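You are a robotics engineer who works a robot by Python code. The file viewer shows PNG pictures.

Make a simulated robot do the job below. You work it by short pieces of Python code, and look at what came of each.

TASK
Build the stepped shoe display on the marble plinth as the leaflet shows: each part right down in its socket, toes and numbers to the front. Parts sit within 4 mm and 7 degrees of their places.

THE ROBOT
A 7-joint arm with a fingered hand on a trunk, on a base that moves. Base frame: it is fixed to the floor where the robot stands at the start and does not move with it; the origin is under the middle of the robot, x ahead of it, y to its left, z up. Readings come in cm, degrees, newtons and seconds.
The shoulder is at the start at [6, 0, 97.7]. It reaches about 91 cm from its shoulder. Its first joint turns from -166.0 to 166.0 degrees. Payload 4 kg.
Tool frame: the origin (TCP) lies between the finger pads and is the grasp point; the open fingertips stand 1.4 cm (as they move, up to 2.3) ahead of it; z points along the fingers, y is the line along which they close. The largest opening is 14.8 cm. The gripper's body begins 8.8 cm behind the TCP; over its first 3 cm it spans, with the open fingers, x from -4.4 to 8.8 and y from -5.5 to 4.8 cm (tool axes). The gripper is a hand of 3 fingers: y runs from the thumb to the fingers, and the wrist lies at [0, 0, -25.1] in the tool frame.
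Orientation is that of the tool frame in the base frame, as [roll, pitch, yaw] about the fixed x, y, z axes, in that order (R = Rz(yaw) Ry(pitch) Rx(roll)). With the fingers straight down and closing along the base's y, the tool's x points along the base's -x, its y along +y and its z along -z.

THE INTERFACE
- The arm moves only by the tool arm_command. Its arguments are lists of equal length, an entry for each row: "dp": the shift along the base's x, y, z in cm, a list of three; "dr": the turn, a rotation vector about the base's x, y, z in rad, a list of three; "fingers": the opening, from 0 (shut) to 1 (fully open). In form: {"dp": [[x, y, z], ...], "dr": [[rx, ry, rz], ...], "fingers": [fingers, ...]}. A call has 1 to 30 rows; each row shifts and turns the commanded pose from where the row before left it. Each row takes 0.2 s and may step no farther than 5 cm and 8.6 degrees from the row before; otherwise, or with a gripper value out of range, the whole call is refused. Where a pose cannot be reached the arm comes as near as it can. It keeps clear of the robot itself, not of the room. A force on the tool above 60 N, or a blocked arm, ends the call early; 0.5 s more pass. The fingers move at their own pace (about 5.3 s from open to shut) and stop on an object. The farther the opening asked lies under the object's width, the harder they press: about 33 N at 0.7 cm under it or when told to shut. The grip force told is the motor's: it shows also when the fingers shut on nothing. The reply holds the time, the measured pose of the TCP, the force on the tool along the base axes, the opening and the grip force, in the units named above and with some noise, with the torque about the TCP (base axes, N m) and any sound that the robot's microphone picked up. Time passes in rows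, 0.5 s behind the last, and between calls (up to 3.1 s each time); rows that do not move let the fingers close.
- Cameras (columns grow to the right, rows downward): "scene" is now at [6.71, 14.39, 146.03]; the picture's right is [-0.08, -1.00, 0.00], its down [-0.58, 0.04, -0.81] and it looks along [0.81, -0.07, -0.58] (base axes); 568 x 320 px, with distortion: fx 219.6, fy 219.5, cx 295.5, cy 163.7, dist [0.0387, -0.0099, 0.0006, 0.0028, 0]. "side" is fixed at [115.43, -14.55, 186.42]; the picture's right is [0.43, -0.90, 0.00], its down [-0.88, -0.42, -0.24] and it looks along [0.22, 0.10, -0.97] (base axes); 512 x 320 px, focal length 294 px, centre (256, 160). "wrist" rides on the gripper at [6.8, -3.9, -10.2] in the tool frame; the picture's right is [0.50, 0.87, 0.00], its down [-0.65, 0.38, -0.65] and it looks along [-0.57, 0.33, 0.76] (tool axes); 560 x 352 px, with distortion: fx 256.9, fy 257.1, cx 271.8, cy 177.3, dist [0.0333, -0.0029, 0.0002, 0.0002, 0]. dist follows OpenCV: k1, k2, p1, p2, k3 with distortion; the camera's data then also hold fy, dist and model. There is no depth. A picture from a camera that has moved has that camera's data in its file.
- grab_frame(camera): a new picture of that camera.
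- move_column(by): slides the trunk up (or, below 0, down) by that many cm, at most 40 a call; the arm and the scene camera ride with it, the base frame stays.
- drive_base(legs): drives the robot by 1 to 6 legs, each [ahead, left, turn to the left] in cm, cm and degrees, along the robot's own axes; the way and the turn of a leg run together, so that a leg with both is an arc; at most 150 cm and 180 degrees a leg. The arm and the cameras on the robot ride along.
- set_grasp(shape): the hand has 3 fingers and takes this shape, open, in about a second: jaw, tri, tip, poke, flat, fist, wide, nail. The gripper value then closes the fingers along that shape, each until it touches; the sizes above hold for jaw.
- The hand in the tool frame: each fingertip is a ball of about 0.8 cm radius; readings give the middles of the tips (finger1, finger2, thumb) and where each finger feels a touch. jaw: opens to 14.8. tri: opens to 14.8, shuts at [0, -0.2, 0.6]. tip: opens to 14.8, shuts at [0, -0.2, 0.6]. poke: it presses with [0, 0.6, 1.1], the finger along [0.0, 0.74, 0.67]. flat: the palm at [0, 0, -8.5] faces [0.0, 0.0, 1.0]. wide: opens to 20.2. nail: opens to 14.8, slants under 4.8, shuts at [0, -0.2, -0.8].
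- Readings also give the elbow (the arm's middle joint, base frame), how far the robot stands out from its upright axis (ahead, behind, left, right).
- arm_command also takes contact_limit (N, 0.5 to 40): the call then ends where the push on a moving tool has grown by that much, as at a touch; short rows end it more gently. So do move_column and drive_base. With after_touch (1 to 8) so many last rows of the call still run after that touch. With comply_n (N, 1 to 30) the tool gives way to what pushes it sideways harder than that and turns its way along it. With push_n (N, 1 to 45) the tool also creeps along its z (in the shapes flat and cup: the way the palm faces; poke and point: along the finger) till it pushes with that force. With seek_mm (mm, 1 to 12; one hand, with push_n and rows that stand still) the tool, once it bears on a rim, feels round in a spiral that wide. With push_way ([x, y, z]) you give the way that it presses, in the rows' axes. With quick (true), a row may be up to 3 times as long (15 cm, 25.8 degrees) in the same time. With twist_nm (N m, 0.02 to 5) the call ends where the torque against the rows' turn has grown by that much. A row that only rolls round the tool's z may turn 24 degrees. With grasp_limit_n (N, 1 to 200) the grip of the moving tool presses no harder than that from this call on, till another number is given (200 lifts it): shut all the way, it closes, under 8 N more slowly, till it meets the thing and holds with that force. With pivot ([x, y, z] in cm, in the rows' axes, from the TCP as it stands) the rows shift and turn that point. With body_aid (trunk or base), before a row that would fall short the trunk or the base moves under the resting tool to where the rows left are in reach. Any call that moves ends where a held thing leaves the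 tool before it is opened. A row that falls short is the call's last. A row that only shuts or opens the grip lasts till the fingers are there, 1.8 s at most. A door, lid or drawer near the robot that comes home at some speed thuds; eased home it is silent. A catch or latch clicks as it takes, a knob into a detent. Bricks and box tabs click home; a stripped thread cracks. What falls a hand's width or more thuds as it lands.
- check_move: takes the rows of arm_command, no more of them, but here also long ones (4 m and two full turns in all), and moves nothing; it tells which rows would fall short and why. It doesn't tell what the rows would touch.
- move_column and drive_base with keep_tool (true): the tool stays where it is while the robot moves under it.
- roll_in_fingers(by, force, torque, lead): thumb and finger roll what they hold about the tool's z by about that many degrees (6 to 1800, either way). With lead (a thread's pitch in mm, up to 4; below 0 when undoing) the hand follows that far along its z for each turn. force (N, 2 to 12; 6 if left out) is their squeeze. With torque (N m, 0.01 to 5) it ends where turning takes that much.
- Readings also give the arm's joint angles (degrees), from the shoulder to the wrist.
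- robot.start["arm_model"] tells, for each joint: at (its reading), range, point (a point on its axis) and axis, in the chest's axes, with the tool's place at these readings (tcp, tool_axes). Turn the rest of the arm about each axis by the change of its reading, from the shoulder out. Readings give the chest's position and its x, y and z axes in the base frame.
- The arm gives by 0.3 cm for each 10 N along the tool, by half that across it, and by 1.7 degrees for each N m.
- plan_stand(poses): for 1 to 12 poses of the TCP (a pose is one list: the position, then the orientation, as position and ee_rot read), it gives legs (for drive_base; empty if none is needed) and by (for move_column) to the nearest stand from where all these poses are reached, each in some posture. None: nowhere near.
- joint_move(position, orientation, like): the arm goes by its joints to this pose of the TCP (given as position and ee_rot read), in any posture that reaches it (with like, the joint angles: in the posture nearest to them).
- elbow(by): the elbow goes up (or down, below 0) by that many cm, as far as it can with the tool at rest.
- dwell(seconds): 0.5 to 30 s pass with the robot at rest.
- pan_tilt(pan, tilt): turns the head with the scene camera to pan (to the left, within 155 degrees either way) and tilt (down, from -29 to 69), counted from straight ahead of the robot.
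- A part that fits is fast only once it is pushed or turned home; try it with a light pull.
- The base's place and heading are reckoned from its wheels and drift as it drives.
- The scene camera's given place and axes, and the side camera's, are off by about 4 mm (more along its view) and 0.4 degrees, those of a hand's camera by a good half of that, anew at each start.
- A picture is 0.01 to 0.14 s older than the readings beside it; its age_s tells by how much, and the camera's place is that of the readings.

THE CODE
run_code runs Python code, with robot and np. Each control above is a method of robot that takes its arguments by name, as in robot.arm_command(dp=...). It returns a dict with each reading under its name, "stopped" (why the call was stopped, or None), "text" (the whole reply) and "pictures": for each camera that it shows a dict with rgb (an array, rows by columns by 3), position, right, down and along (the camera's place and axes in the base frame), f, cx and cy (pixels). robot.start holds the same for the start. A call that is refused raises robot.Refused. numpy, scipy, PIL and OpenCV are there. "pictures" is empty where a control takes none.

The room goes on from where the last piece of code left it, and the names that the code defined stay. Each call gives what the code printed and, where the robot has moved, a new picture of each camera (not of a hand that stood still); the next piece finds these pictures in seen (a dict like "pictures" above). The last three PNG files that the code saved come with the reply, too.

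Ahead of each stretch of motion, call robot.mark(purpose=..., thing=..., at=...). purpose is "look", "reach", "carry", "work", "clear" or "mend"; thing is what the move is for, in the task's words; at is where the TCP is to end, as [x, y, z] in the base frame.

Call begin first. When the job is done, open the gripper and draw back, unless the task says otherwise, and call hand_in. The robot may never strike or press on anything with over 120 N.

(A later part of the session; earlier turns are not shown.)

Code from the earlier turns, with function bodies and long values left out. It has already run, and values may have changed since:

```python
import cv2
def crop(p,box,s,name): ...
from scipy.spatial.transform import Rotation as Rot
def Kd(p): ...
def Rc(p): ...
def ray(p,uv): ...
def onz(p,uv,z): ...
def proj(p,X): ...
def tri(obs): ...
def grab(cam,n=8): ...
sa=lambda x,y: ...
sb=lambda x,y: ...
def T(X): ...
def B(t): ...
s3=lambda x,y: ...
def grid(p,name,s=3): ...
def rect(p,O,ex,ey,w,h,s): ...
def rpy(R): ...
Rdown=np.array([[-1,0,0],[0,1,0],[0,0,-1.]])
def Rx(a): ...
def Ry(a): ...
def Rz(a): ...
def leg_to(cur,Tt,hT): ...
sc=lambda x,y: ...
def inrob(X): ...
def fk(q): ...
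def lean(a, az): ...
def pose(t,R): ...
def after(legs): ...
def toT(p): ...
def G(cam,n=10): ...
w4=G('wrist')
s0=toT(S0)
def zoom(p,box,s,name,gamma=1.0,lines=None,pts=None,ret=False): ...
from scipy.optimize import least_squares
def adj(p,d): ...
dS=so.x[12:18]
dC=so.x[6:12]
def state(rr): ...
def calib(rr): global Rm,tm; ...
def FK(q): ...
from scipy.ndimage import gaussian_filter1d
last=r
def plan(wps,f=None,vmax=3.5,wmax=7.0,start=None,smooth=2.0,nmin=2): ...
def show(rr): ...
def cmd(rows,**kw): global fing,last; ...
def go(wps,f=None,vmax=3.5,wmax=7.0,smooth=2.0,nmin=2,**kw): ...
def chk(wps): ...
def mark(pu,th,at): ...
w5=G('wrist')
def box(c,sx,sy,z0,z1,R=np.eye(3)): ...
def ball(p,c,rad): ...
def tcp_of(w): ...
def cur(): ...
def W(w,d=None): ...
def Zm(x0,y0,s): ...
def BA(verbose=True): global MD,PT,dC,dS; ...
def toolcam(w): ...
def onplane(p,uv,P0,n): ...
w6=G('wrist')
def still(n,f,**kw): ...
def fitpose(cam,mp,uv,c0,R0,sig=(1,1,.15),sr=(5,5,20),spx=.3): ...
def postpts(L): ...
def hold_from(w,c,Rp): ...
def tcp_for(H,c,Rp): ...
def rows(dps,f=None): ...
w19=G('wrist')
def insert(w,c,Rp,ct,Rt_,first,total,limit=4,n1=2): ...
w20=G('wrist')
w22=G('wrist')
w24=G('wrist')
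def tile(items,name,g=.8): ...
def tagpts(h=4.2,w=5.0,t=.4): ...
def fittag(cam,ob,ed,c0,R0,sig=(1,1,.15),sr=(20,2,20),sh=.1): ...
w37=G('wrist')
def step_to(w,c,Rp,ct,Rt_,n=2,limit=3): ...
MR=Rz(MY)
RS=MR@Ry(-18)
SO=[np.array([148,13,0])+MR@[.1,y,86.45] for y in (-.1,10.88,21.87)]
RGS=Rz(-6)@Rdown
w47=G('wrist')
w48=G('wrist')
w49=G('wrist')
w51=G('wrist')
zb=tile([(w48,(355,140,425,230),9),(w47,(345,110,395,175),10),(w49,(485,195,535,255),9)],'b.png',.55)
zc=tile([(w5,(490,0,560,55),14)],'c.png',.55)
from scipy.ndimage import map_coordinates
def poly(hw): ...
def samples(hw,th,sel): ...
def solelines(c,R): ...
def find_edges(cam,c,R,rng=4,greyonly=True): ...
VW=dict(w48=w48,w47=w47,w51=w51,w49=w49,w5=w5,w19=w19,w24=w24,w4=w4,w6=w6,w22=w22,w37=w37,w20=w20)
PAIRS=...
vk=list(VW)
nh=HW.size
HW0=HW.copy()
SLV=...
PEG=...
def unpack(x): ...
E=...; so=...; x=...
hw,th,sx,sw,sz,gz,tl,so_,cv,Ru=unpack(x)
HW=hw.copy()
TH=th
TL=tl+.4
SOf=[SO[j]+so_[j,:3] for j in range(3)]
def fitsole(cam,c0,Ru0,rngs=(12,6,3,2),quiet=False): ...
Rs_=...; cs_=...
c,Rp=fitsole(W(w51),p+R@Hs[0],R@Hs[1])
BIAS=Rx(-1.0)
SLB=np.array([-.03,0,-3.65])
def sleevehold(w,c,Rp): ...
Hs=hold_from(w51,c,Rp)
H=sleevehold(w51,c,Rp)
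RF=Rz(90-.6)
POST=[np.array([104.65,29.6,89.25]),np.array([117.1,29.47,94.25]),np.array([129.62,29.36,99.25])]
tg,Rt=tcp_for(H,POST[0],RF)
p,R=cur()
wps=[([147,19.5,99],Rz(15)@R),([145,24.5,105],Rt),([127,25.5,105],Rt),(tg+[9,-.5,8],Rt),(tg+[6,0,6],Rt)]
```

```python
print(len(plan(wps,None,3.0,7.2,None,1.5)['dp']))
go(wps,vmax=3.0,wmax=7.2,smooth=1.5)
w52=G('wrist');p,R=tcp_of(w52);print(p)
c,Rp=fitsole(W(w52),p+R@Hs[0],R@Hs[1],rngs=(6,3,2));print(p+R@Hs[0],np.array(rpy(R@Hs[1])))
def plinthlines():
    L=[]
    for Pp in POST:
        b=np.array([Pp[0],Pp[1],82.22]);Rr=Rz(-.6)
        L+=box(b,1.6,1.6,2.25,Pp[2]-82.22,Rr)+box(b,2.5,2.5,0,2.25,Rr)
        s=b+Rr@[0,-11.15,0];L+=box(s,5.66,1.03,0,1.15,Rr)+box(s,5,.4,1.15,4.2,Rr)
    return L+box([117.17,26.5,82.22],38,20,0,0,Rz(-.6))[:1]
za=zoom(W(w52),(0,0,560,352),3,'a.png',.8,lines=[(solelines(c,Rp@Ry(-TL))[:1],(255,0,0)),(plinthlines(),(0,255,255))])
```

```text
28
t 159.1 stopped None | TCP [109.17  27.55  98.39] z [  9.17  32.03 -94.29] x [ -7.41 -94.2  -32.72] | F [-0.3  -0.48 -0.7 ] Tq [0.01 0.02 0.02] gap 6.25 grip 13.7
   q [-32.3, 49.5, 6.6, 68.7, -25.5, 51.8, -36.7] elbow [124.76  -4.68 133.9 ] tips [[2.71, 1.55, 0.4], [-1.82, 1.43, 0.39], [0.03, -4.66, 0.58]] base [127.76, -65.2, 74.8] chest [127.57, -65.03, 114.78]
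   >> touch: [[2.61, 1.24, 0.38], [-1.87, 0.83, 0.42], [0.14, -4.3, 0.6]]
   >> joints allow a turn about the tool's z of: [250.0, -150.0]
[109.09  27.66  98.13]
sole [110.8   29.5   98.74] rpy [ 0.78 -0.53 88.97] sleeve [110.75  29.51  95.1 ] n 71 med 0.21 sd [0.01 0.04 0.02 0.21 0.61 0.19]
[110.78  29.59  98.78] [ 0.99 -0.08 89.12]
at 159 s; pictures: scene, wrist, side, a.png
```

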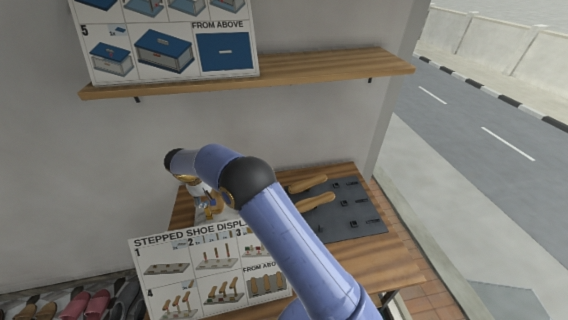

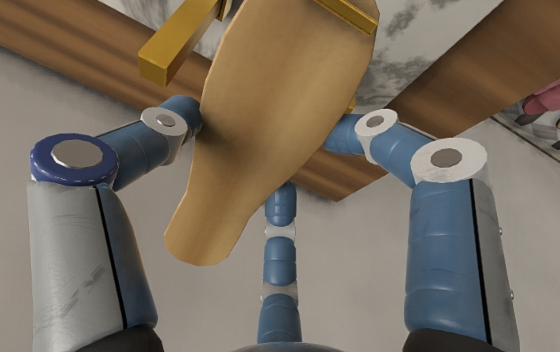

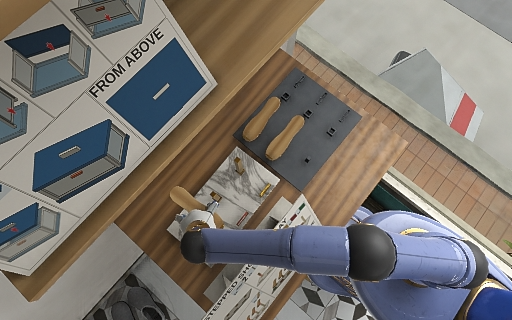

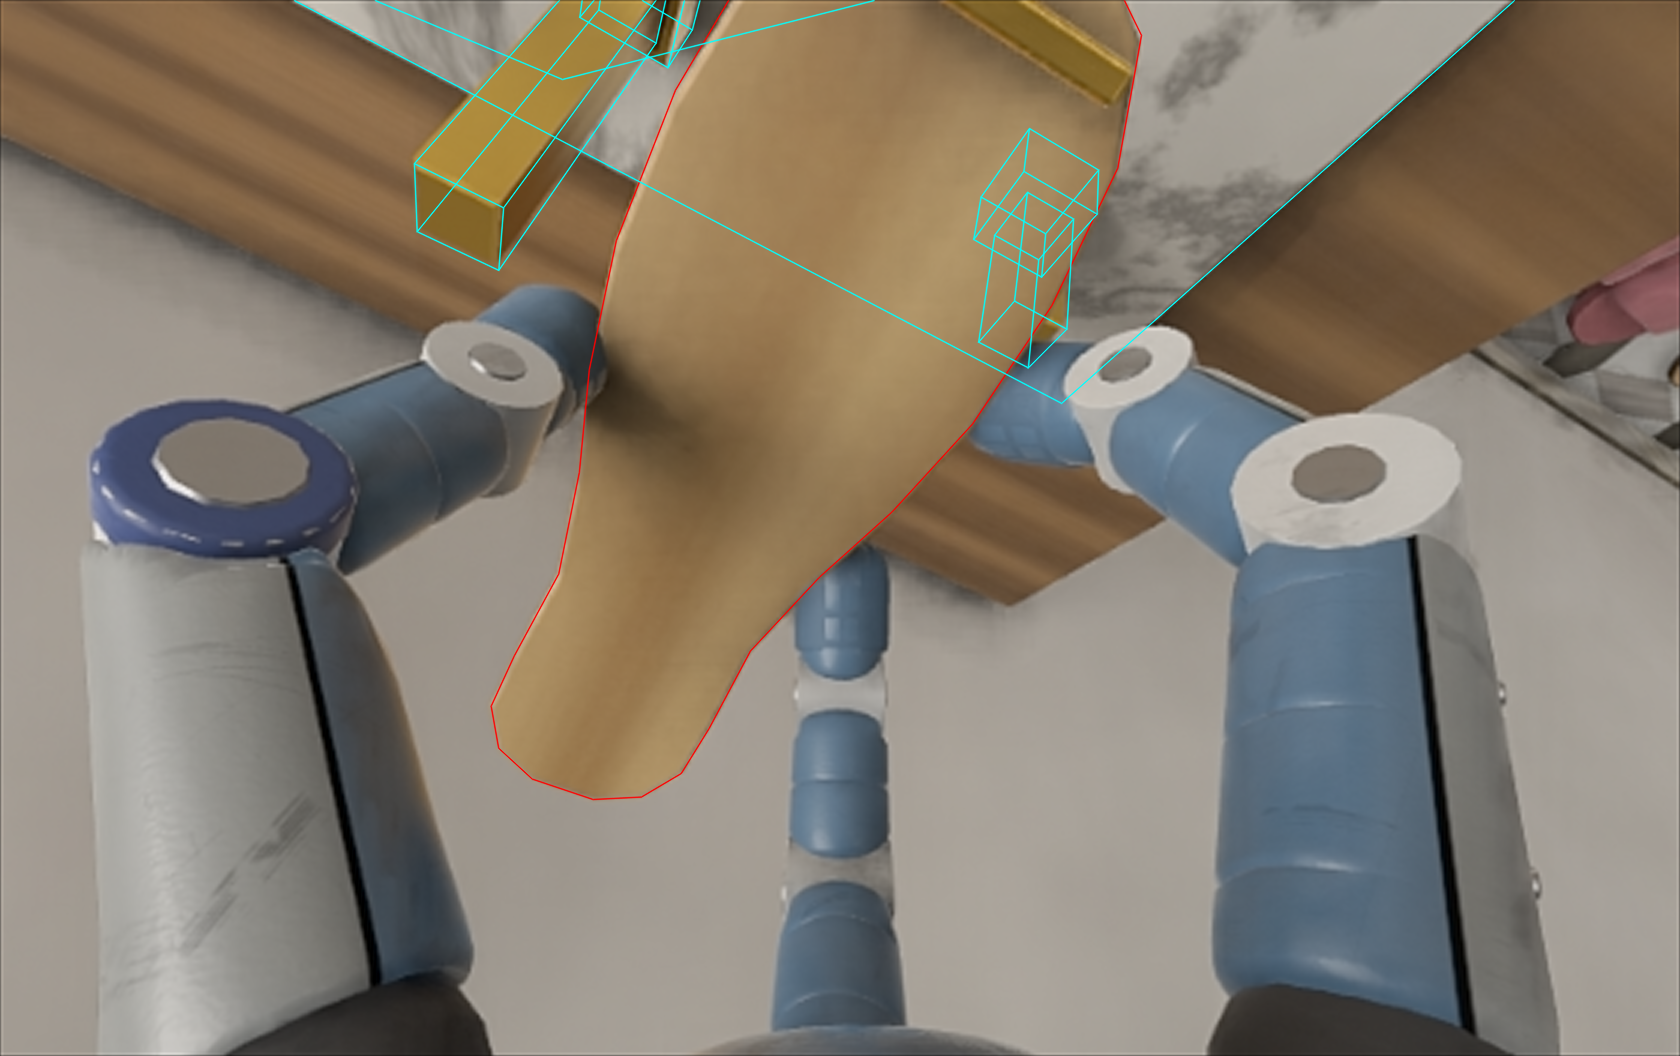

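```python
Hs=hold_from(w52,c,Rp);H2=sleevehold(w52,c,Rp);print(H[0],H2[0])
H=((H[0]+H2[0])/2,Rot.from_matrix([H[1],H2[1]]).mean().as_matrix())
tg,Rt=tcp_for(H,POST[0]+[0,0,.9],RF)
go([(tg+[1,0,1.8],Rt),(tg,Rt)],vmax=1.8,smooth=1.0)
w53=G('wrist');p,R=tcp_of(w53);print(tg,p,'sleeve',p+R@H[0],np.array(rpy(R@H[1])))
c,Rp=fitsole(W(w53),p+R@Hs[0],R@Hs[1],rngs=(4,3,2))
za=zoom(W(w53),(60,0,520,200),4,'a.png',.8,lines=[(solelines(c,Rp@Ry(-TL))[:1],(255,0,0)),(plinthlines(),(0,255,255))])
```

```text
[-0.95 -1.3   3.59] [-0.88 -1.33  3.61]
t 161.0 stopped None | TCP [102.88  27.58  93.19] z [  8.88  31.94 -94.34] x [ -6.6  -94.32 -32.56] | F [-0.55 -0.74 -1.2 ] Tq [-0.03  0.02 -0.01] gap 6.25 grip 14.1
   q [-37.8, 61.0, 6.3, 55.3, -26.0, 54.8, -33.7] elbow [120.52  -3.56 127.86] tips [[2.71, 1.55, 0.4], [-1.82, 1.43, 0.39], [0.03, -4.66, 0.58]] base [127.76, -65.2, 74.8] chest [127.57, -65.03, 114.78]
   >> touch: [[2.52, 1.19, 0.46], [-1.91, 0.81, 0.38], [0.1, -4.26, 0.57]]
   >> joints allow a turn about the tool's z of: [230.0, -150.0]
[102.96  27.73  93.18] [102.83  27.58  93.31] sleeve [104.51  29.47  90.29] [-0.03 -0.18 89.66]
sole [104.51  29.51  93.99] rpy [ 0.91  0.17 89.59] sleeve [104.45  29.47  90.34] n 67 med 0.17 sd [0.01 0.03 0.03 0.23 0.64 0.19]
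at 161 s; pictures: scene, wrist, side, a.png
```

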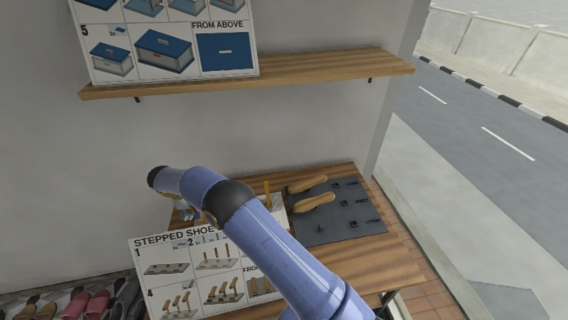

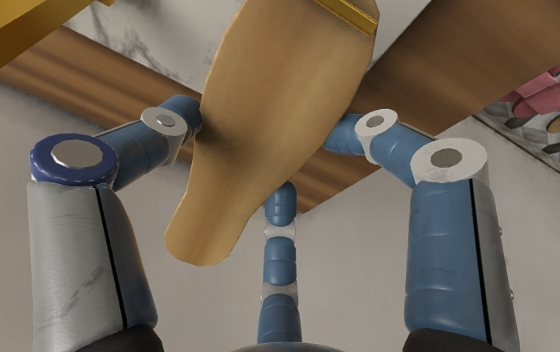

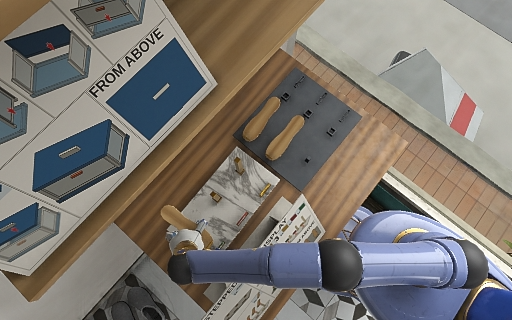

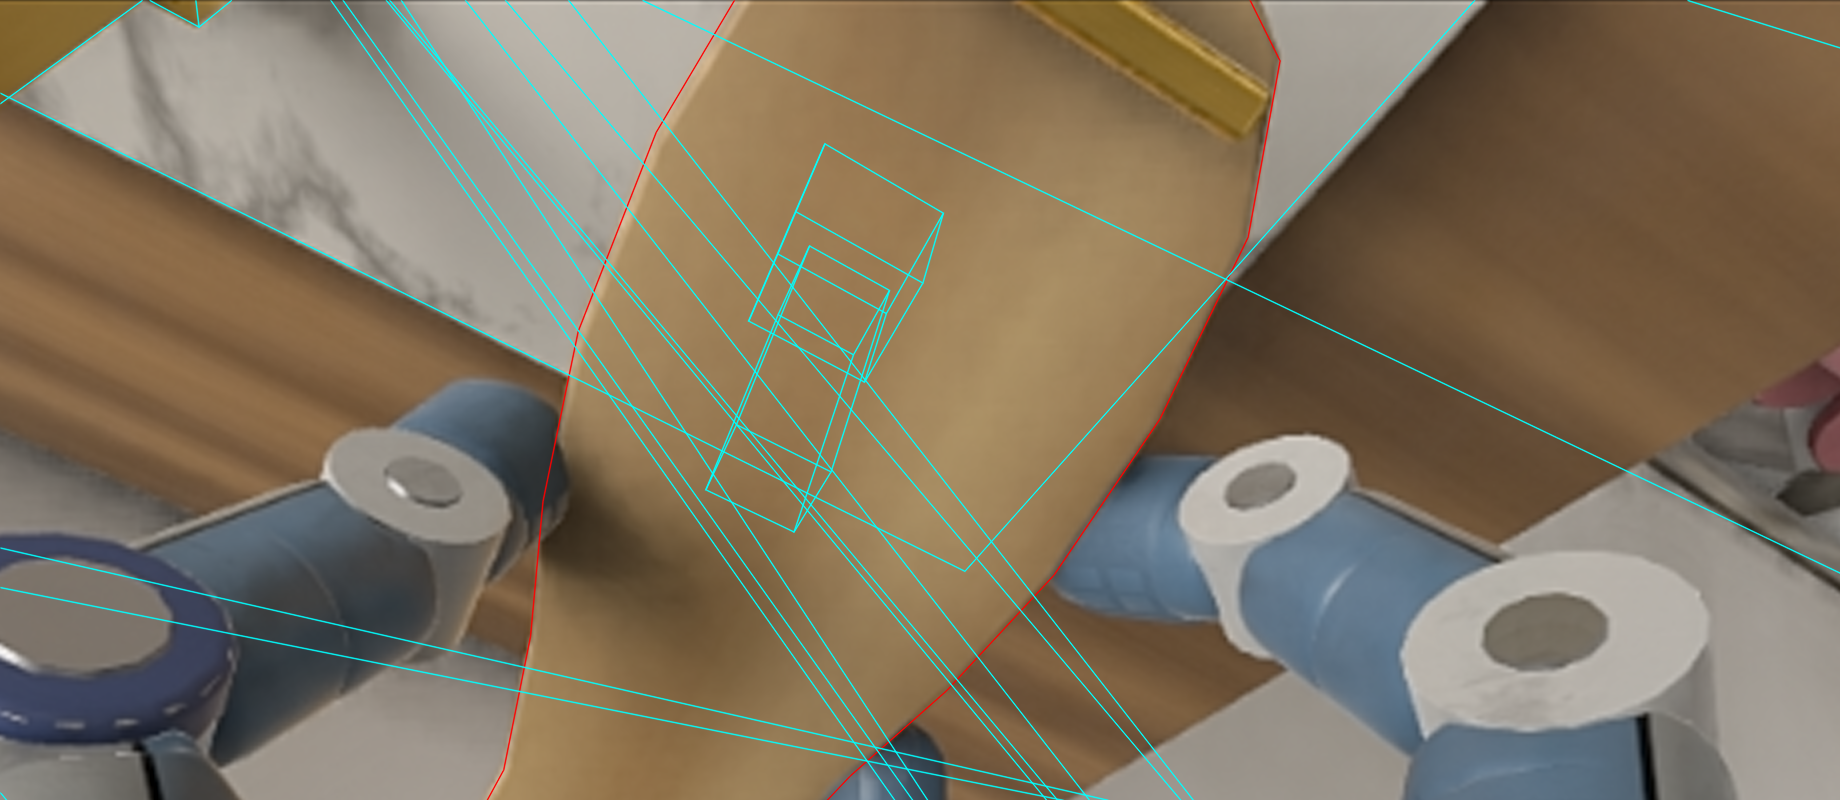

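```python
cmd(rows([[.08,.12,-.4],[0,0,-.35]]+[[0,0,-.28]]*12),contact_limit=4)
w54=G('wrist');p,R=tcp_of(w54);print(p,'sleeve',p+R@H[0],np.array(rpy(R@H[1])))
c,Rp=fitsole(W(w54),p+R@Hs[0],R@Hs[1],rngs=(8,4,2))
za=zoom(W(w54),(60,0,520,300),3,'a.png',.8,lines=[(solelines(c,Rp@Ry(-TL))[:1],(255,0,0))])
s54=adj(G('side'),dS);c54=adj(G('scene'),dC)
Lp=[(box([148.05,12.86,80.75],1.6,1.6,0,4.2,MR),(255,0,0))]
tile([(s54,(295,148,320,173),20),(s54,(295,148,320,173),20,Lp),(c54,(308,215,333,240),20,Lp)],'b.png',.6)
```

```text
t 163.9 stopped stopped in row 12: the force on the tool changed by as much as was asked; the commanded pose now lies on the row's line, as far along as the tool got | TCP [102.93  27.89  90.31] z [  8.8   31.63 -94.46] x [ -6.44 -94.45 -32.23] | F [1.02 0.03 1.1 ] Tq [ 0.03 -0.04 -0.01] gap 6.32 grip 13.6
   q [-37.7, 64.2, 6.0, 54.4, -26.2, 52.7, -33.2] elbow [120.43  -2.94 126.44] tips [[2.71, 1.55, 0.4], [-1.86, 1.34, 0.4], [-0.01, -4.74, 0.6]] base [127.76, -65.2, 74.8] chest [127.57, -65.05, 114.78]
   >> touch: [[2.56, 1.07, 0.47], [-1.9, 0.72, 0.43], [0.08, -4.3, 0.61]]
   >> joints allow a turn about the tool's z of: [230.0, -150.0]
   >> stopped in row 12: the force on the tool changed by as much as was asked; the commanded pose now lies on the row's line, as far along as the tool got
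[102.92  27.94  90.22] sleeve [104.61  29.82  87.19] [-0.12  0.05 89.65]
sole [104.66  29.81  90.88] rpy [ 0.56 -0.11 89.45] sleeve [104.62  29.79  87.23] n 66 med 0.21 sd [0.01 0.03 0.02 0.21 0.6  0.19]
at 164 s; pictures: scene, wrist, side, a.png, b.png
```

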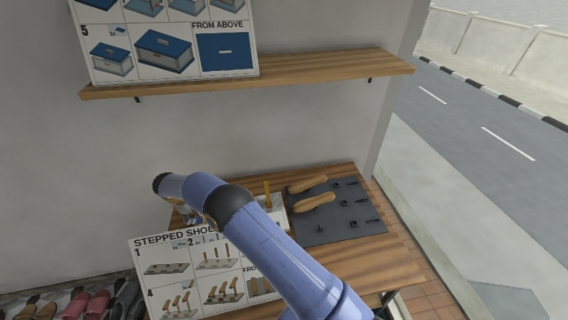

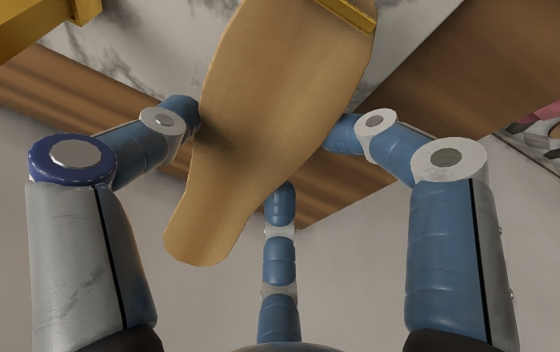

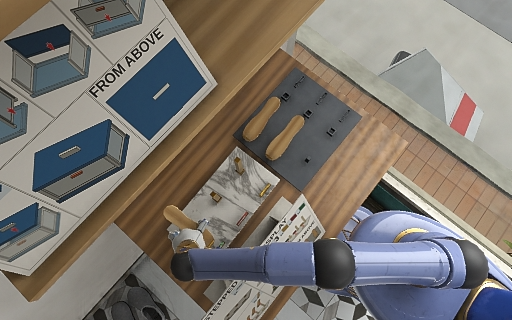

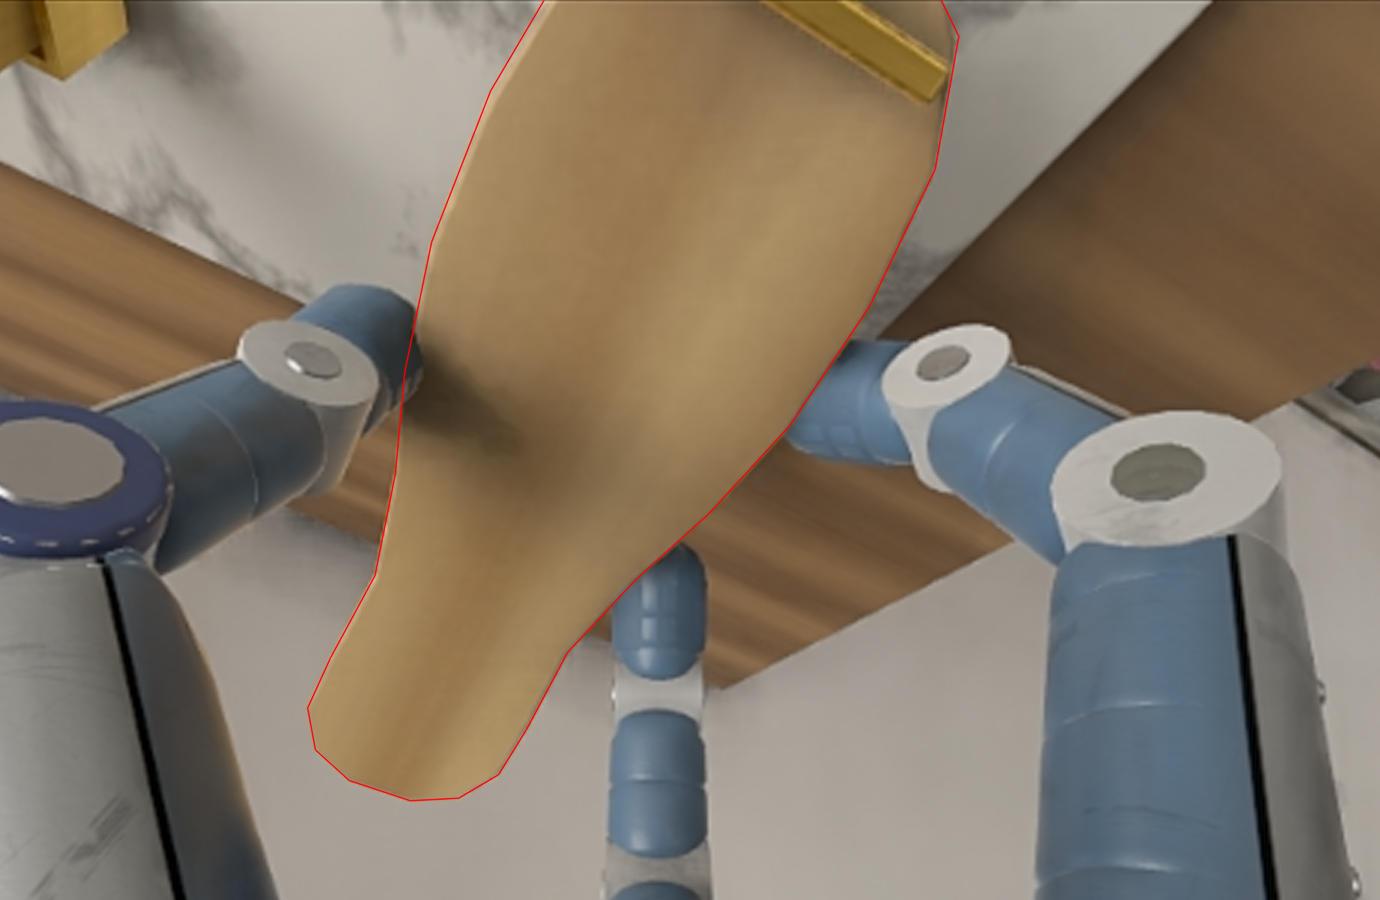

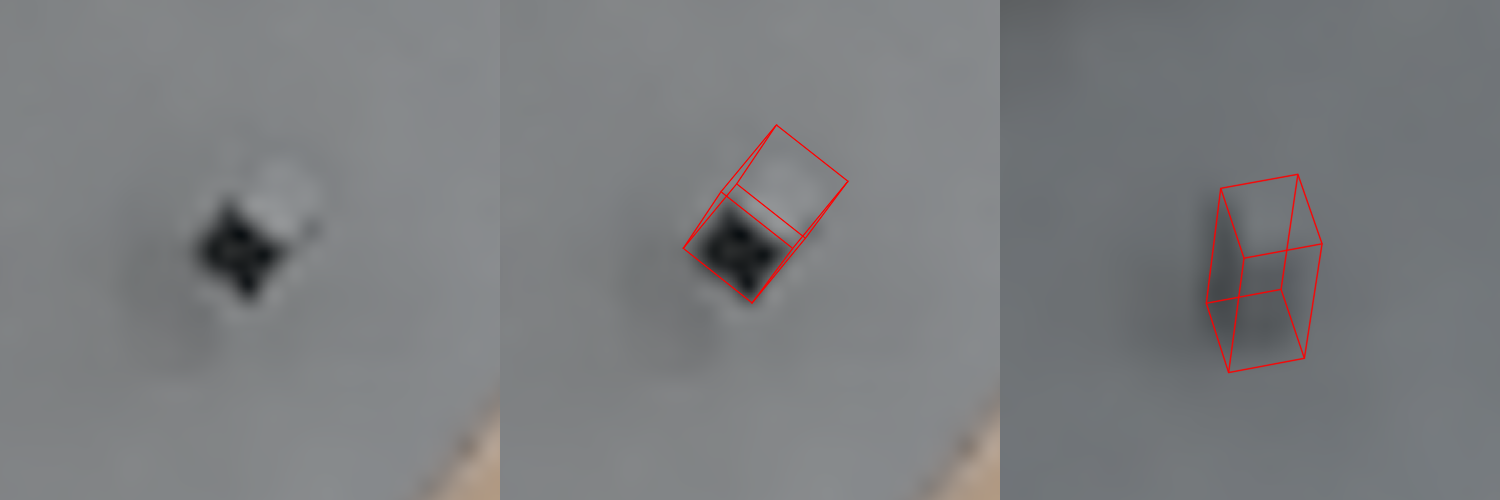

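```python
GS=np.array([-2.2,1.28,.07]);Rg=RS@RGS;tg=SOf[1]+RS@GS
p,R=cur()
mark("clear","first shoe sole",p+[0,-2,8])
still(1,10.4/14.8)
w55=G('wrist');p,R=tcp_of(w55)
c1,Rp1=fitsole(W(w55),c,Rp,rngs=(8,4,2))
za=zoom(W(w55),(60,0,520,300),2.5,'b.png',.8,lines=[(solelines(c1,Rp1@Ry(-TL))[:1],(255,0,0))])
assert np.abs(np.array(rpy(Rp1))-[1,0,89.4]).max()<4 and abs(c1[2]-90.9)<.3
mark("reach","second shoe sole",tg)
wps=[(p-5*R[:,2],R),([108,25,101],R),([122,24,104],R),([136,24,104],R),([146,24.5,99],Rg),(tg+5*RS[:,2],Rg)]
print(len(plan(wps,None,3.6,8,None,1.5)['dp']))
go(wps,vmax=3.6,wmax=8,smooth=1.5)
w56=G('wrist');print(tcp_of(w56)[0])
c2,Rp2=fitsole(W(w56),SOf[1],MR,rngs=(8,4,2))
za=zoom(W(w56),(0,0,560,352),2.5,'a.png',.8,lines=[(solelines(c2,Rp2@Ry(-TL))[:1],(255,0,0))])
```

```text
t 165.6 stopped None | TCP [102.93  27.92  90.28] z [  8.63  31.65 -94.47] x [ -6.44 -94.45 -32.23] | F [-0.63  0.06 -1.2 ] Tq [-0.02  0.04 -0.02] gap 10.43 grip 0.1
   q [-37.7, 64.2, 6.0, 54.5, -26.2, 52.6, -33.2] elbow [120.43  -2.94 126.44] tips [[5.19, 2.98, 0.63], [-5.11, 3.02, 0.59], [-0.06, -6.18, 0.61]] base [127.76, -65.2, 74.8] chest [127.57, -65.03, 114.78]
   >> mean force: [-0.01, -0.14, 0.57]
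   >> joints allow a turn about the tool's z of: [230.0, -150.0]
sole [104.67  29.74  90.88] rpy [ 0.45 -0.28 89.37] sleeve [104.64  29.73  87.23] n 69 med 0.19 sd [0.01 0.03 0.02 0.17 0.59 0.19]
28
t 171.8 stopped None | TCP [144.87  25.11  90.87] z [ 30.65  -1.69 -95.17] x [-94.12  14.4  -30.57] | F [0.61 0.04 0.  ] Tq [0.01 0.03 0.01] gap 10.43 grip 0.0
   q [-14.4, 50.6, -15.7, 83.1, -7.7, 49.3, 15.5] elbow [134.04  -0.77 133.62] tips [[5.19, 2.98, 0.63], [-5.25, 3.07, 0.63], [0.02, -5.97, 0.57]] base [127.76, -65.2, 74.8] chest [127.58, -65.03, 114.78]
   >> joints allow a turn about the tool's z of: [200.0, -220.0]
[144.97  25.07  90.75]
sole [148.68  23.82  86.45] rpy [ 0.99  0.26 -2.4 ] sleeve [148.63  23.88  82.8 ] n 96 med 0.08 sd [0.03 0.01 0.03 1.12 0.29 0.33]
at 172 s; pictures: scene, wrist, side, b.png, a.png
```

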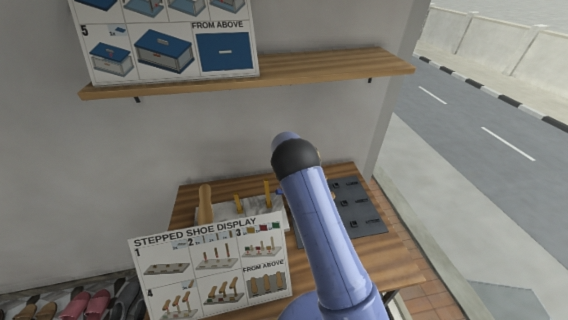

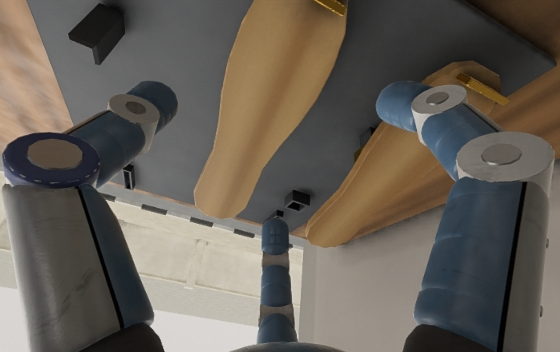

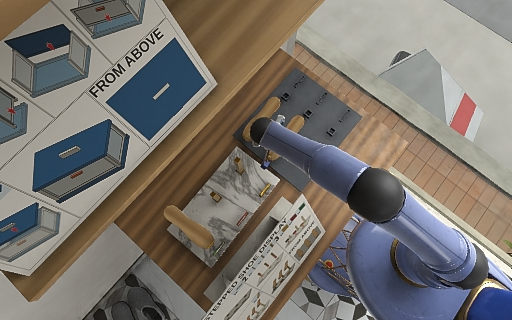

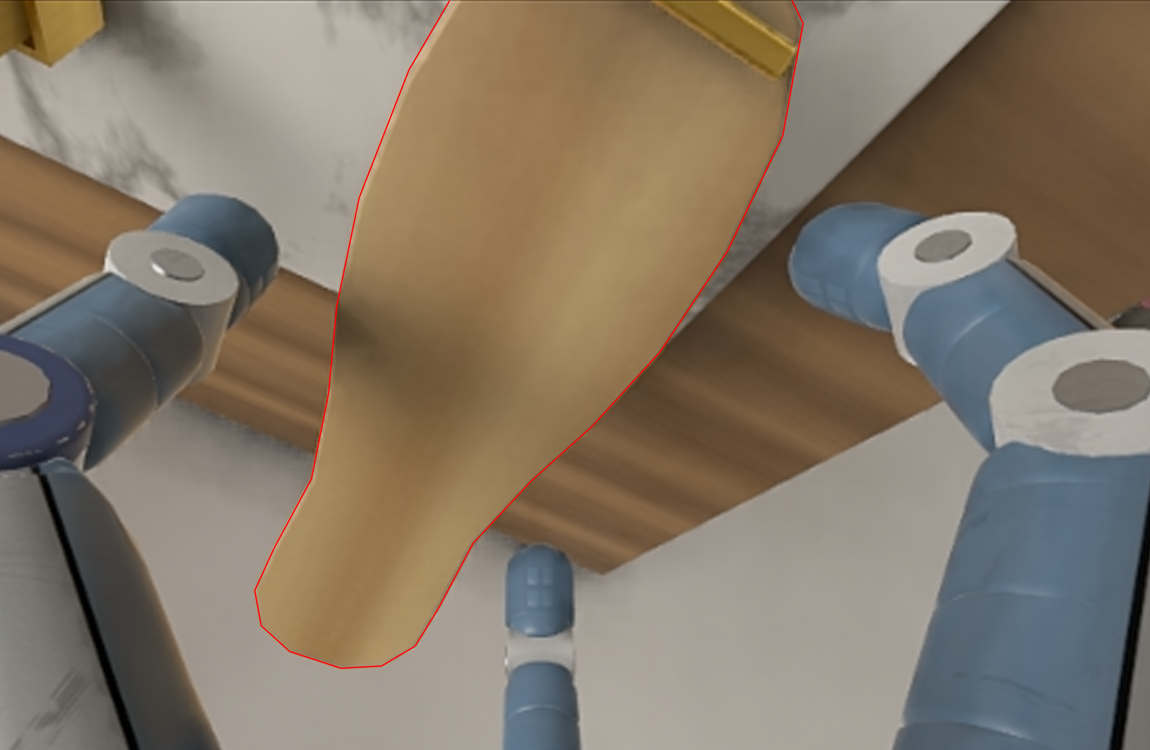

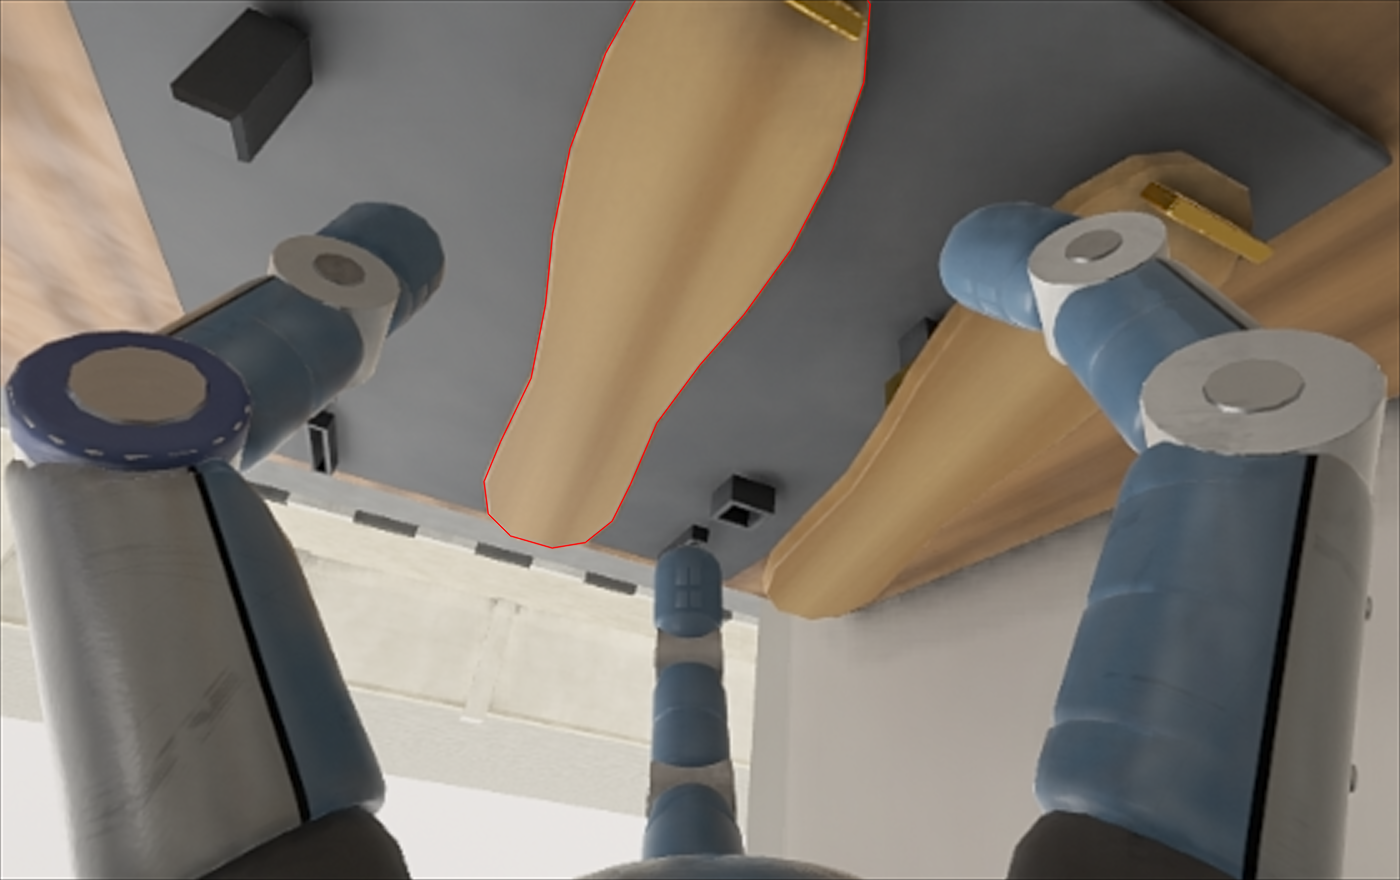

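```python
b0=onz(W(w56),za(250,8),80.78);b1=onz(W(w56),za(309,38),80.78);b2=onz(W(w56),za(313,80),80.78);print(b0,b1,b2)
print(onplane(W(w56),za(170,88),b0,MR[:,0]),onplane(W(w56),za(231,120),b0,MR[:,0]),onplane(W(w56),za(250,162),b1,MR[:,1]))
tg=c2+RS@GS
go([(tg,Rg)],vmax=1.8)
w57=G('wrist');print(tg,tcp_of(w57)[0]);c2,Rp2=fitsole(W(w57),c2,MR,rngs=(8,4,2))
rr=still(1,0.0,grasp_limit_n=14)
w58=G('wrist');c,Rp=fitsole(W(w58),c2,Rp2)
za=zoom(W(w58),(60,0,520,300),3,'a.png',.8,lines=[(solelines(c,Rp@Ry(-TL))[:1],(255,0,0))])
```

```text
[147.43  12.19  80.78] [147.57  13.6   80.78] [148.8   13.55  80.78]
[147.43  12.18  84.65] [147.48  13.52  84.86] [148.87  13.54  84.58]
t 173.2 stopped None | TCP [146.6   25.21  85.62] z [ 31.1   -0.93 -95.04] x [-93.99  14.55 -30.9 ] | F [ 0.46 -0.2   0.6 ] Tq [ 0.03 -0.    0.02] gap 10.43 grip 0.1
   q [-12.5, 56.2, -15.5, 82.7, -7.6, 43.3, 15.6] elbow [134.92   0.85 130.18] tips [[5.19, 2.98, 0.63], [-5.25, 3.07, 0.63], [0.02, -5.97, 0.57]] base [127.76, -65.2, 74.8] chest [127.59, -65.04, 114.78]
   >> joints allow a turn about the tool's z of: [200.0, -220.0]
[146.62  25.18  85.83] [146.58  25.13  85.64]
sole [148.57  23.74  86.41] rpy [ 1.53  0.14 -2.23] sleeve [148.53  23.84  82.76] n 99 med 0.11 sd [0.02 0.01 0.02 0.59 0.14 0.17]
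t 177.9 stopped None | TCP [146.75  25.15  85.45] z [ 31.03  -1.39 -95.05] x [-94.01  14.39 -30.9 ] | F [ 1.75 -1.34 -0.2 ] Tq [-0.09  0.03 -0.07] gap 5.06 grip 14.0
   q [-12.4, 56.5, -15.5, 82.6, -7.6, 43.4, 15.6] elbow [134.76   0.63 130.57] tips [[1.74, 1.3, 0.19], [-0.2, 0.94, 0.18], [-0.04, -4.53, 0.6]] base [127.76, -65.2, 74.8] chest [127.61, -65.01, 114.78]
   >> mean force: [0.98, 0.57, 0.17]
   >> touch: [[2.05, 0.99, -0.48], [-0.57, 0.73, -0.32], [0.04, -4.13, 0.33]]
   >> joints allow a turn about the tool's z of: [200.0, -220.0]
sole [147.18  23.24  86.47] rpy [ 9.82 -1.12 -1.58] sleeve [147.24  23.86  82.87] n 78 med 0.11 sd [0.03 0.01 0.01 0.48 0.12 0.17]
at 178 s; pictures: scene, wrist, side, a.png
```

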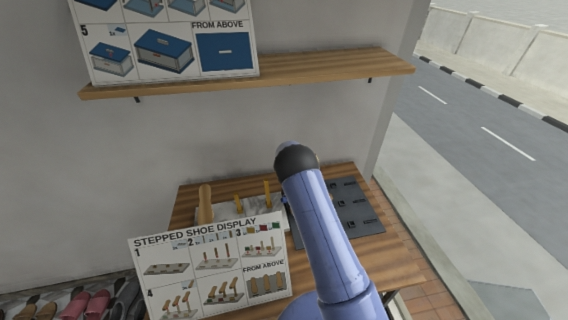

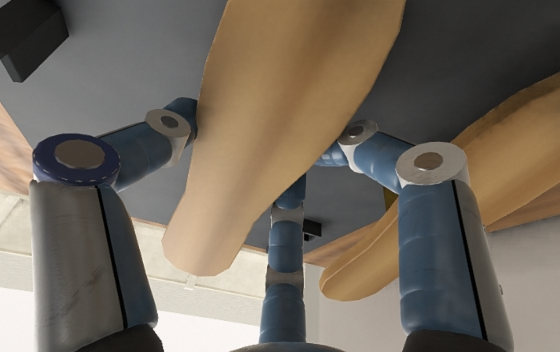

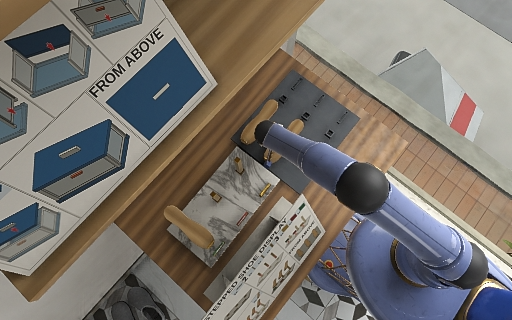

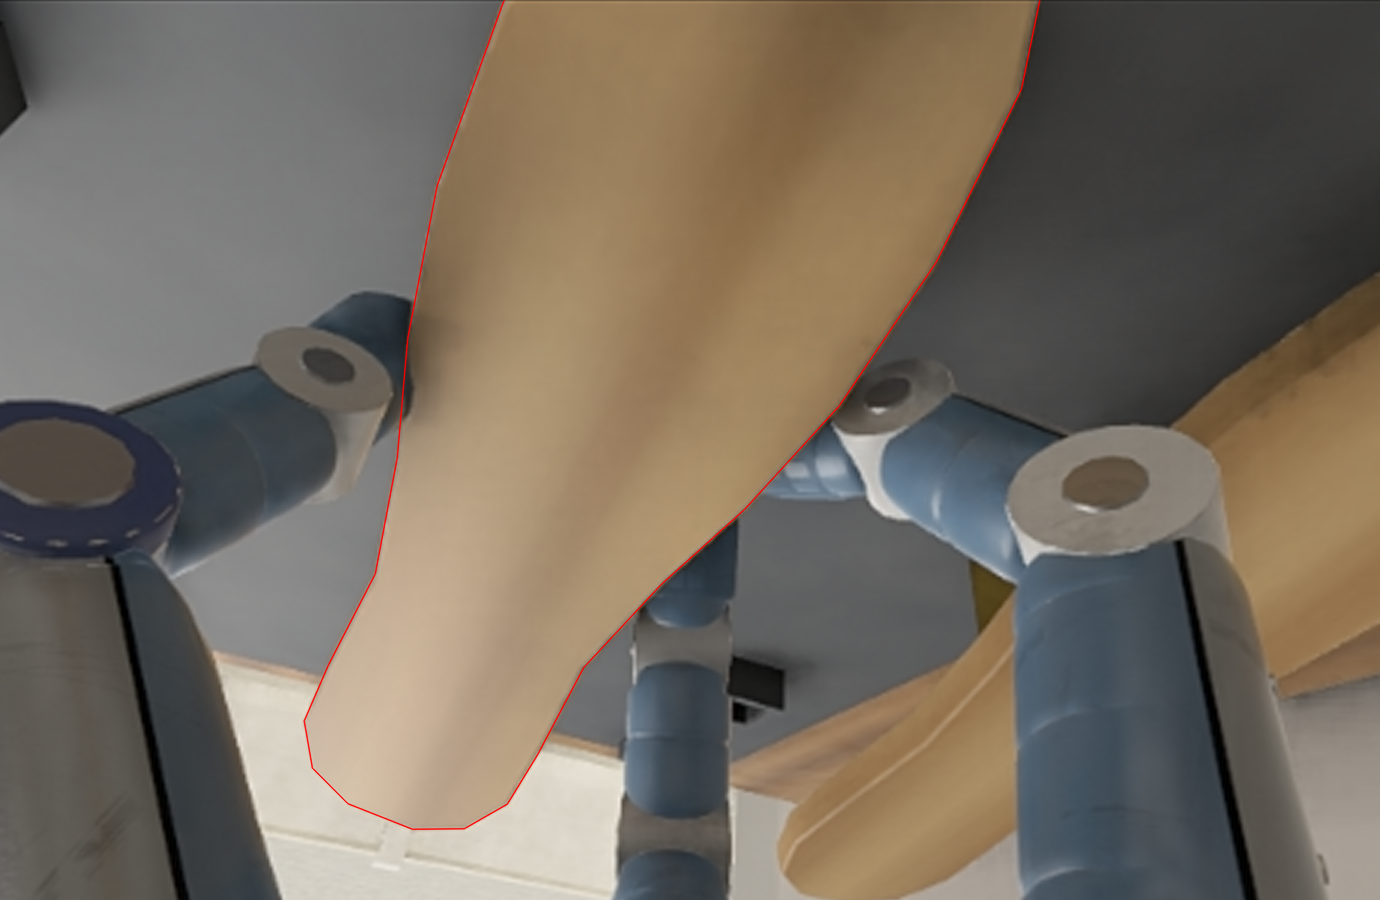

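```python
p,R=tcp_of(w58);Rs_=Rp@BIAS@Ry(-TL)
print('now tips',[Rs_.T@(p+R@t-c) for t in last['fingertips']]);print('touch',[Rs_.T@(p+R@t-c) for t in last['touch']])
Rs1=Hs[1]@BIAS@Ry(-TL)
print('first tips',[Rs1.T@(np.array(t)-Hs[0]) for t in [[2.71, 1.55, 0.4], [-1.82, 1.43, 0.39], [0.03, -4.7, 0.58]]])
print('first touch',[Rs1.T@(np.array(t)-Hs[0]) for t in [[2.6, 1.19, 0.47], [-1.89, .85, 0.41], [0.14, -4.32, 0.58]]])
s58=G('side');s54r=s54
d=np.abs(s58['rgbf']-s54['rgbf']).mean(2)
tile([(s54,(150,55,380,275),3.5),(s58,(150,55,380,275),3.5)],'a.png',.8)
def shift(a,b,bx):
    x0,y0,x1,y1=bx;A=a['rgbf'][y0:y1,x0:x1].mean(2).astype(np.float32);Bb=b['rgbf'][y0-8:y1+8,x0-8:x1+8].mean(2).astype(np.float32)
    m=cv2.matchTemplate(Bb,A,cv2.TM_CCOEFF_NORMED);j,i=np.unravel_index(m.argmax(),m.shape)
    M=np.array([[1,0,i],[0,1,j]],np.float32);cc,M=cv2.findTransformECC(A,Bb,M,cv2.MOTION_TRANSLATION,(3,100,1e-6),None,1)
    ctr=np.array([(x0+x1)/2,(y0+y1)/2]);return onz(s0,ctr+M[:,2]-8,82)-onz(s0,ctr,82),round(cc,3)
print('plinth',shift(s0,s58,(240,180,258,200)),'mat FR',shift(s0,s58,(350,108,368,128)),'mat BR',shift(s0,s58,(288,62,300,73)),'mat FL',shift(s0,s58,(294,184,308,192)))
```

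```text
now tips [array([-2.59,  3.02, -1.51]), array([-0.68,  2.53, -1.45]), array([-1.24, -2.92, -1.03])]
touch [array([-2.91,  2.84, -0.8 ]), array([-0.32,  2.37, -0.93]), array([-1.29, -2.48, -0.82])]
first tips [array([-4.58,  3.35, -0.54]), array([-0.07,  2.96, -0.47]), array([-2.29, -3.04, -0.17])]
first touch [array([-4.49,  2.98, -0.58]), array([-0.03,  2.38, -0.44]), array([-2.37, -2.66, -0.2 ])]
plinth (array([0.01, 0.07, 0.  ]), 0.979) mat FR (array([-0.84,  0.2 ,  0.  ]), 0.821) mat BR (array([-1.25,  0.12,  0.  ]), 0.915) mat FL (array([-1.02, -0.03,  0.  ]), 0.77)
at 178 s; pictures: a.png
```

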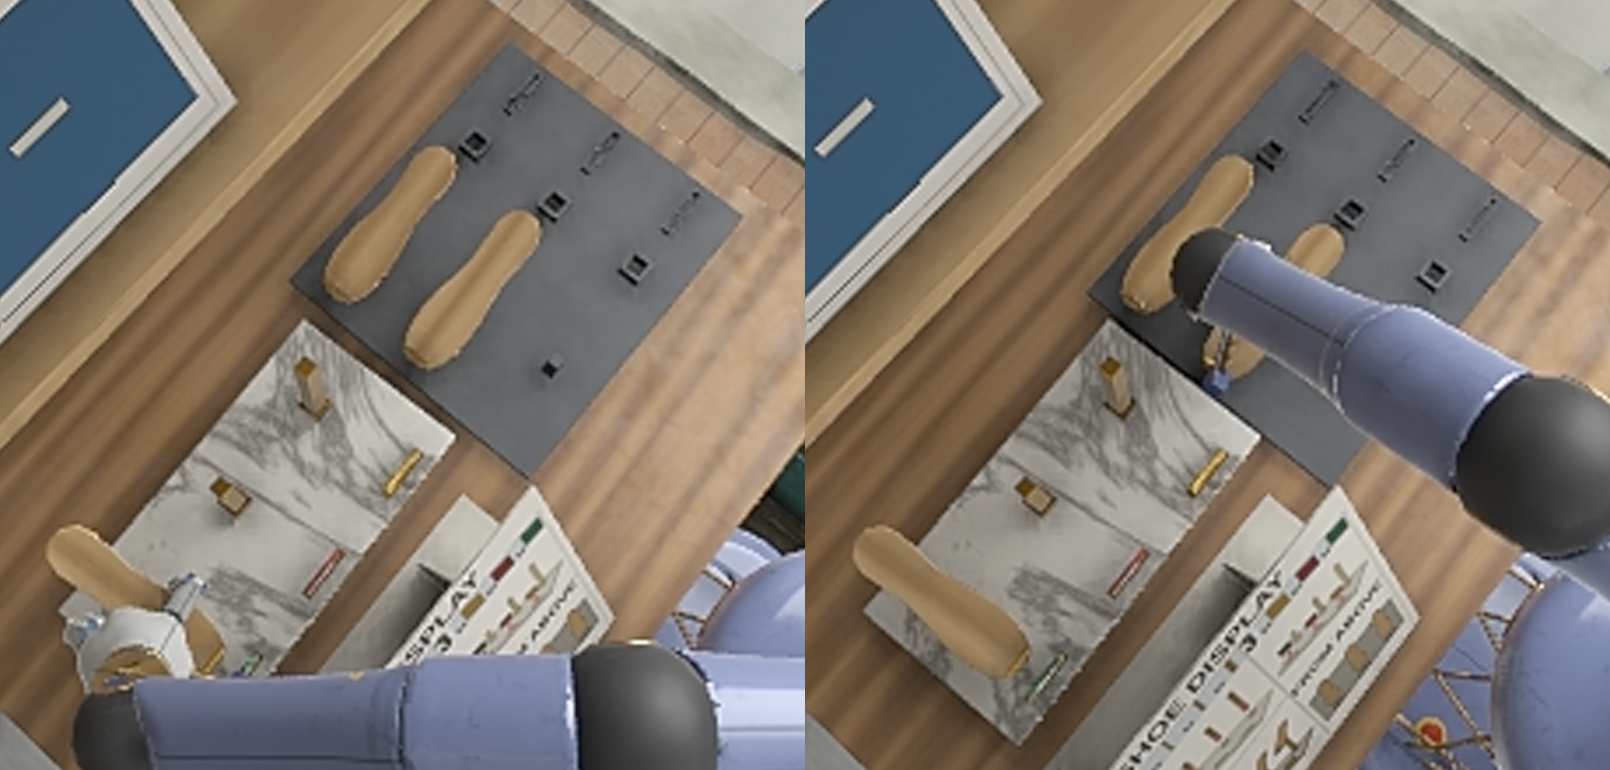

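```python
mark("mend","second shoe sole",[145.3,25,86.0])
still(1,9.8/14.8)
w59=G('wrist');c2,Rp2=fitsole(W(w59),np.array([147.3,23.8,86.42]),Rz(-1.8))
assert np.abs(np.array(rpy(Rp2))-[1,0,-2]).max()<4
RS2=Rz(rpy(Rp2)[2])@Ry(-TL)
GS=np.array([-2.2,1.1,.27]);RGS=Rx(2)@Rz(-6)@Rdown
Rg=RS2@RGS;tg=c2+RS2@GS
mark("reach","second shoe sole",tg)
go([(tg,Rg)],vmax=1.5)
w60=G('wrist');p,R=tcp_of(w60);c2,Rp2=fitsole(W(w60),c2,Rp2,rngs=(8,4,2))
Rs_=Rp2@BIAS@Ry(-TL)
print('TCP in sole',Rs_.T@(p-c2),'tips',[Rs_.T@(p+R@t-c2) for t in last['fingertips']])
za=zoom(W(w60),(60,0,520,300),3,'a.png',.8,lines=[(solelines(c2,Rp2@Ry(-TL))[:1],(255,0,0))])
```

```text
t 179.1 stopped None | TCP [146.73  25.19  85.75] z [ 31.29  -0.78 -94.97] x [-93.93  14.54 -31.07] | F [ 0.21 -0.46 -0.4 ] Tq [0.01 0.01 0.01] gap 9.98 grip 0.1
   q [-12.5, 56.2, -15.5, 82.8, -7.7, 43.2, 15.6] elbow [134.92   1.08 130.65] tips [[4.94, 2.92, 0.61], [-4.96, 2.89, 0.61], [0.04, -5.77, 0.59]] base [127.76, -65.2, 74.8] chest [127.59, -65.03, 114.78]
   >> mean force: [0.57, -0.67, -1.95]
   >> joints allow a turn about the tool's z of: [200.0, -220.0]
sole [146.96  23.64  86.42] rpy [ 1.42 -7.43 -0.91] sleeve [147.41  23.72  82.8 ] n 87 med 0.13 sd [0.03 0.01 0.01 0.58 0.13 0.22]
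Traceback (most recent call last):
  File "code81", line 5, in <module>
    assert np.abs(np.array(rpy(Rp2))-[1,0,-2]).max()<4
           ^^^^^^^^^^^^^^^^^^^^^^^^^^^^^^^^^^^^^^^^^^^
AssertionError
at 179 s; pictures: scene, wrist, side
```

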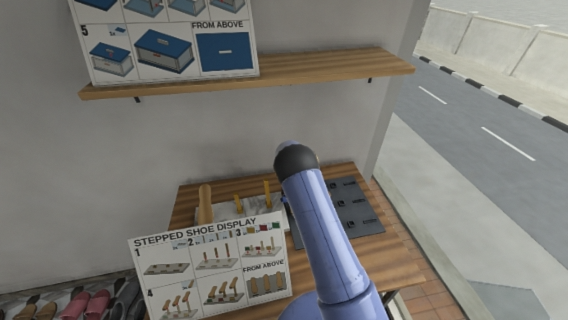

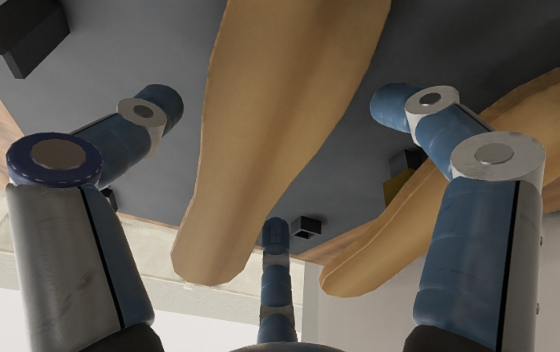

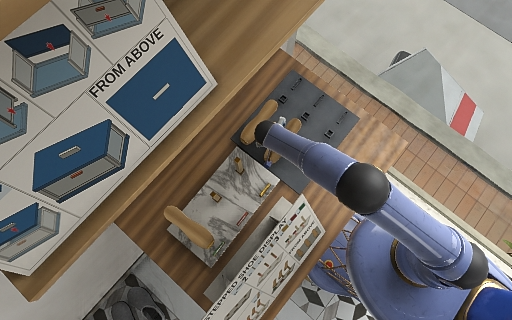

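```python
w59=G('wrist');c2,Rp2=fitsole(W(w59),c2,Rp2)
p,R=tcp_of(w59);Rs_=Rp2@BIAS@Ry(-TL)
print('TCP in sole',Rs_.T@(p-c2),'tips',[Rs_.T@(p+R@t-c2) for t in last['fingertips']],'toe',c2+Rs_@[-9.75,0,-.8])
c3,Rp3=fitsole(W(w59),SOf[2]+[-1.3,0,0],Rz(-1.5))
za=zoom(W(w59),(60,0,560,320),3,'a.png',.8,lines=[(solelines(c2,Rp2@Ry(-TL))[:1],(255,0,0)),(solelines(c3,Rp3@Ry(-TL))[:1],(255,0,0))])
```

```text
sole [146.96  23.64  86.42] rpy [ 1.45 -7.43 -0.9 ] sleeve [147.41  23.73  82.8 ] n 87 med 0.12 sd [0.03 0.01 0.01 0.56 0.13 0.26]
TCP in sole [-0.62  1.46 -0.61] tips [array([-5.19,  4.99, -0.68]), array([ 4.54,  3.68, -1.91]), array([-1.47, -4.26, -1.02])] toe [138.5   23.8   81.52]
sole [147.73  34.73  86.43] rpy [ 0.81  0.28 -1.34] sleeve [147.68  34.78  82.78] n 46 med 0.1 sd [0.06 0.09 0.08 0.76 0.54 0.49]
at 179 s; pictures: a.png
```

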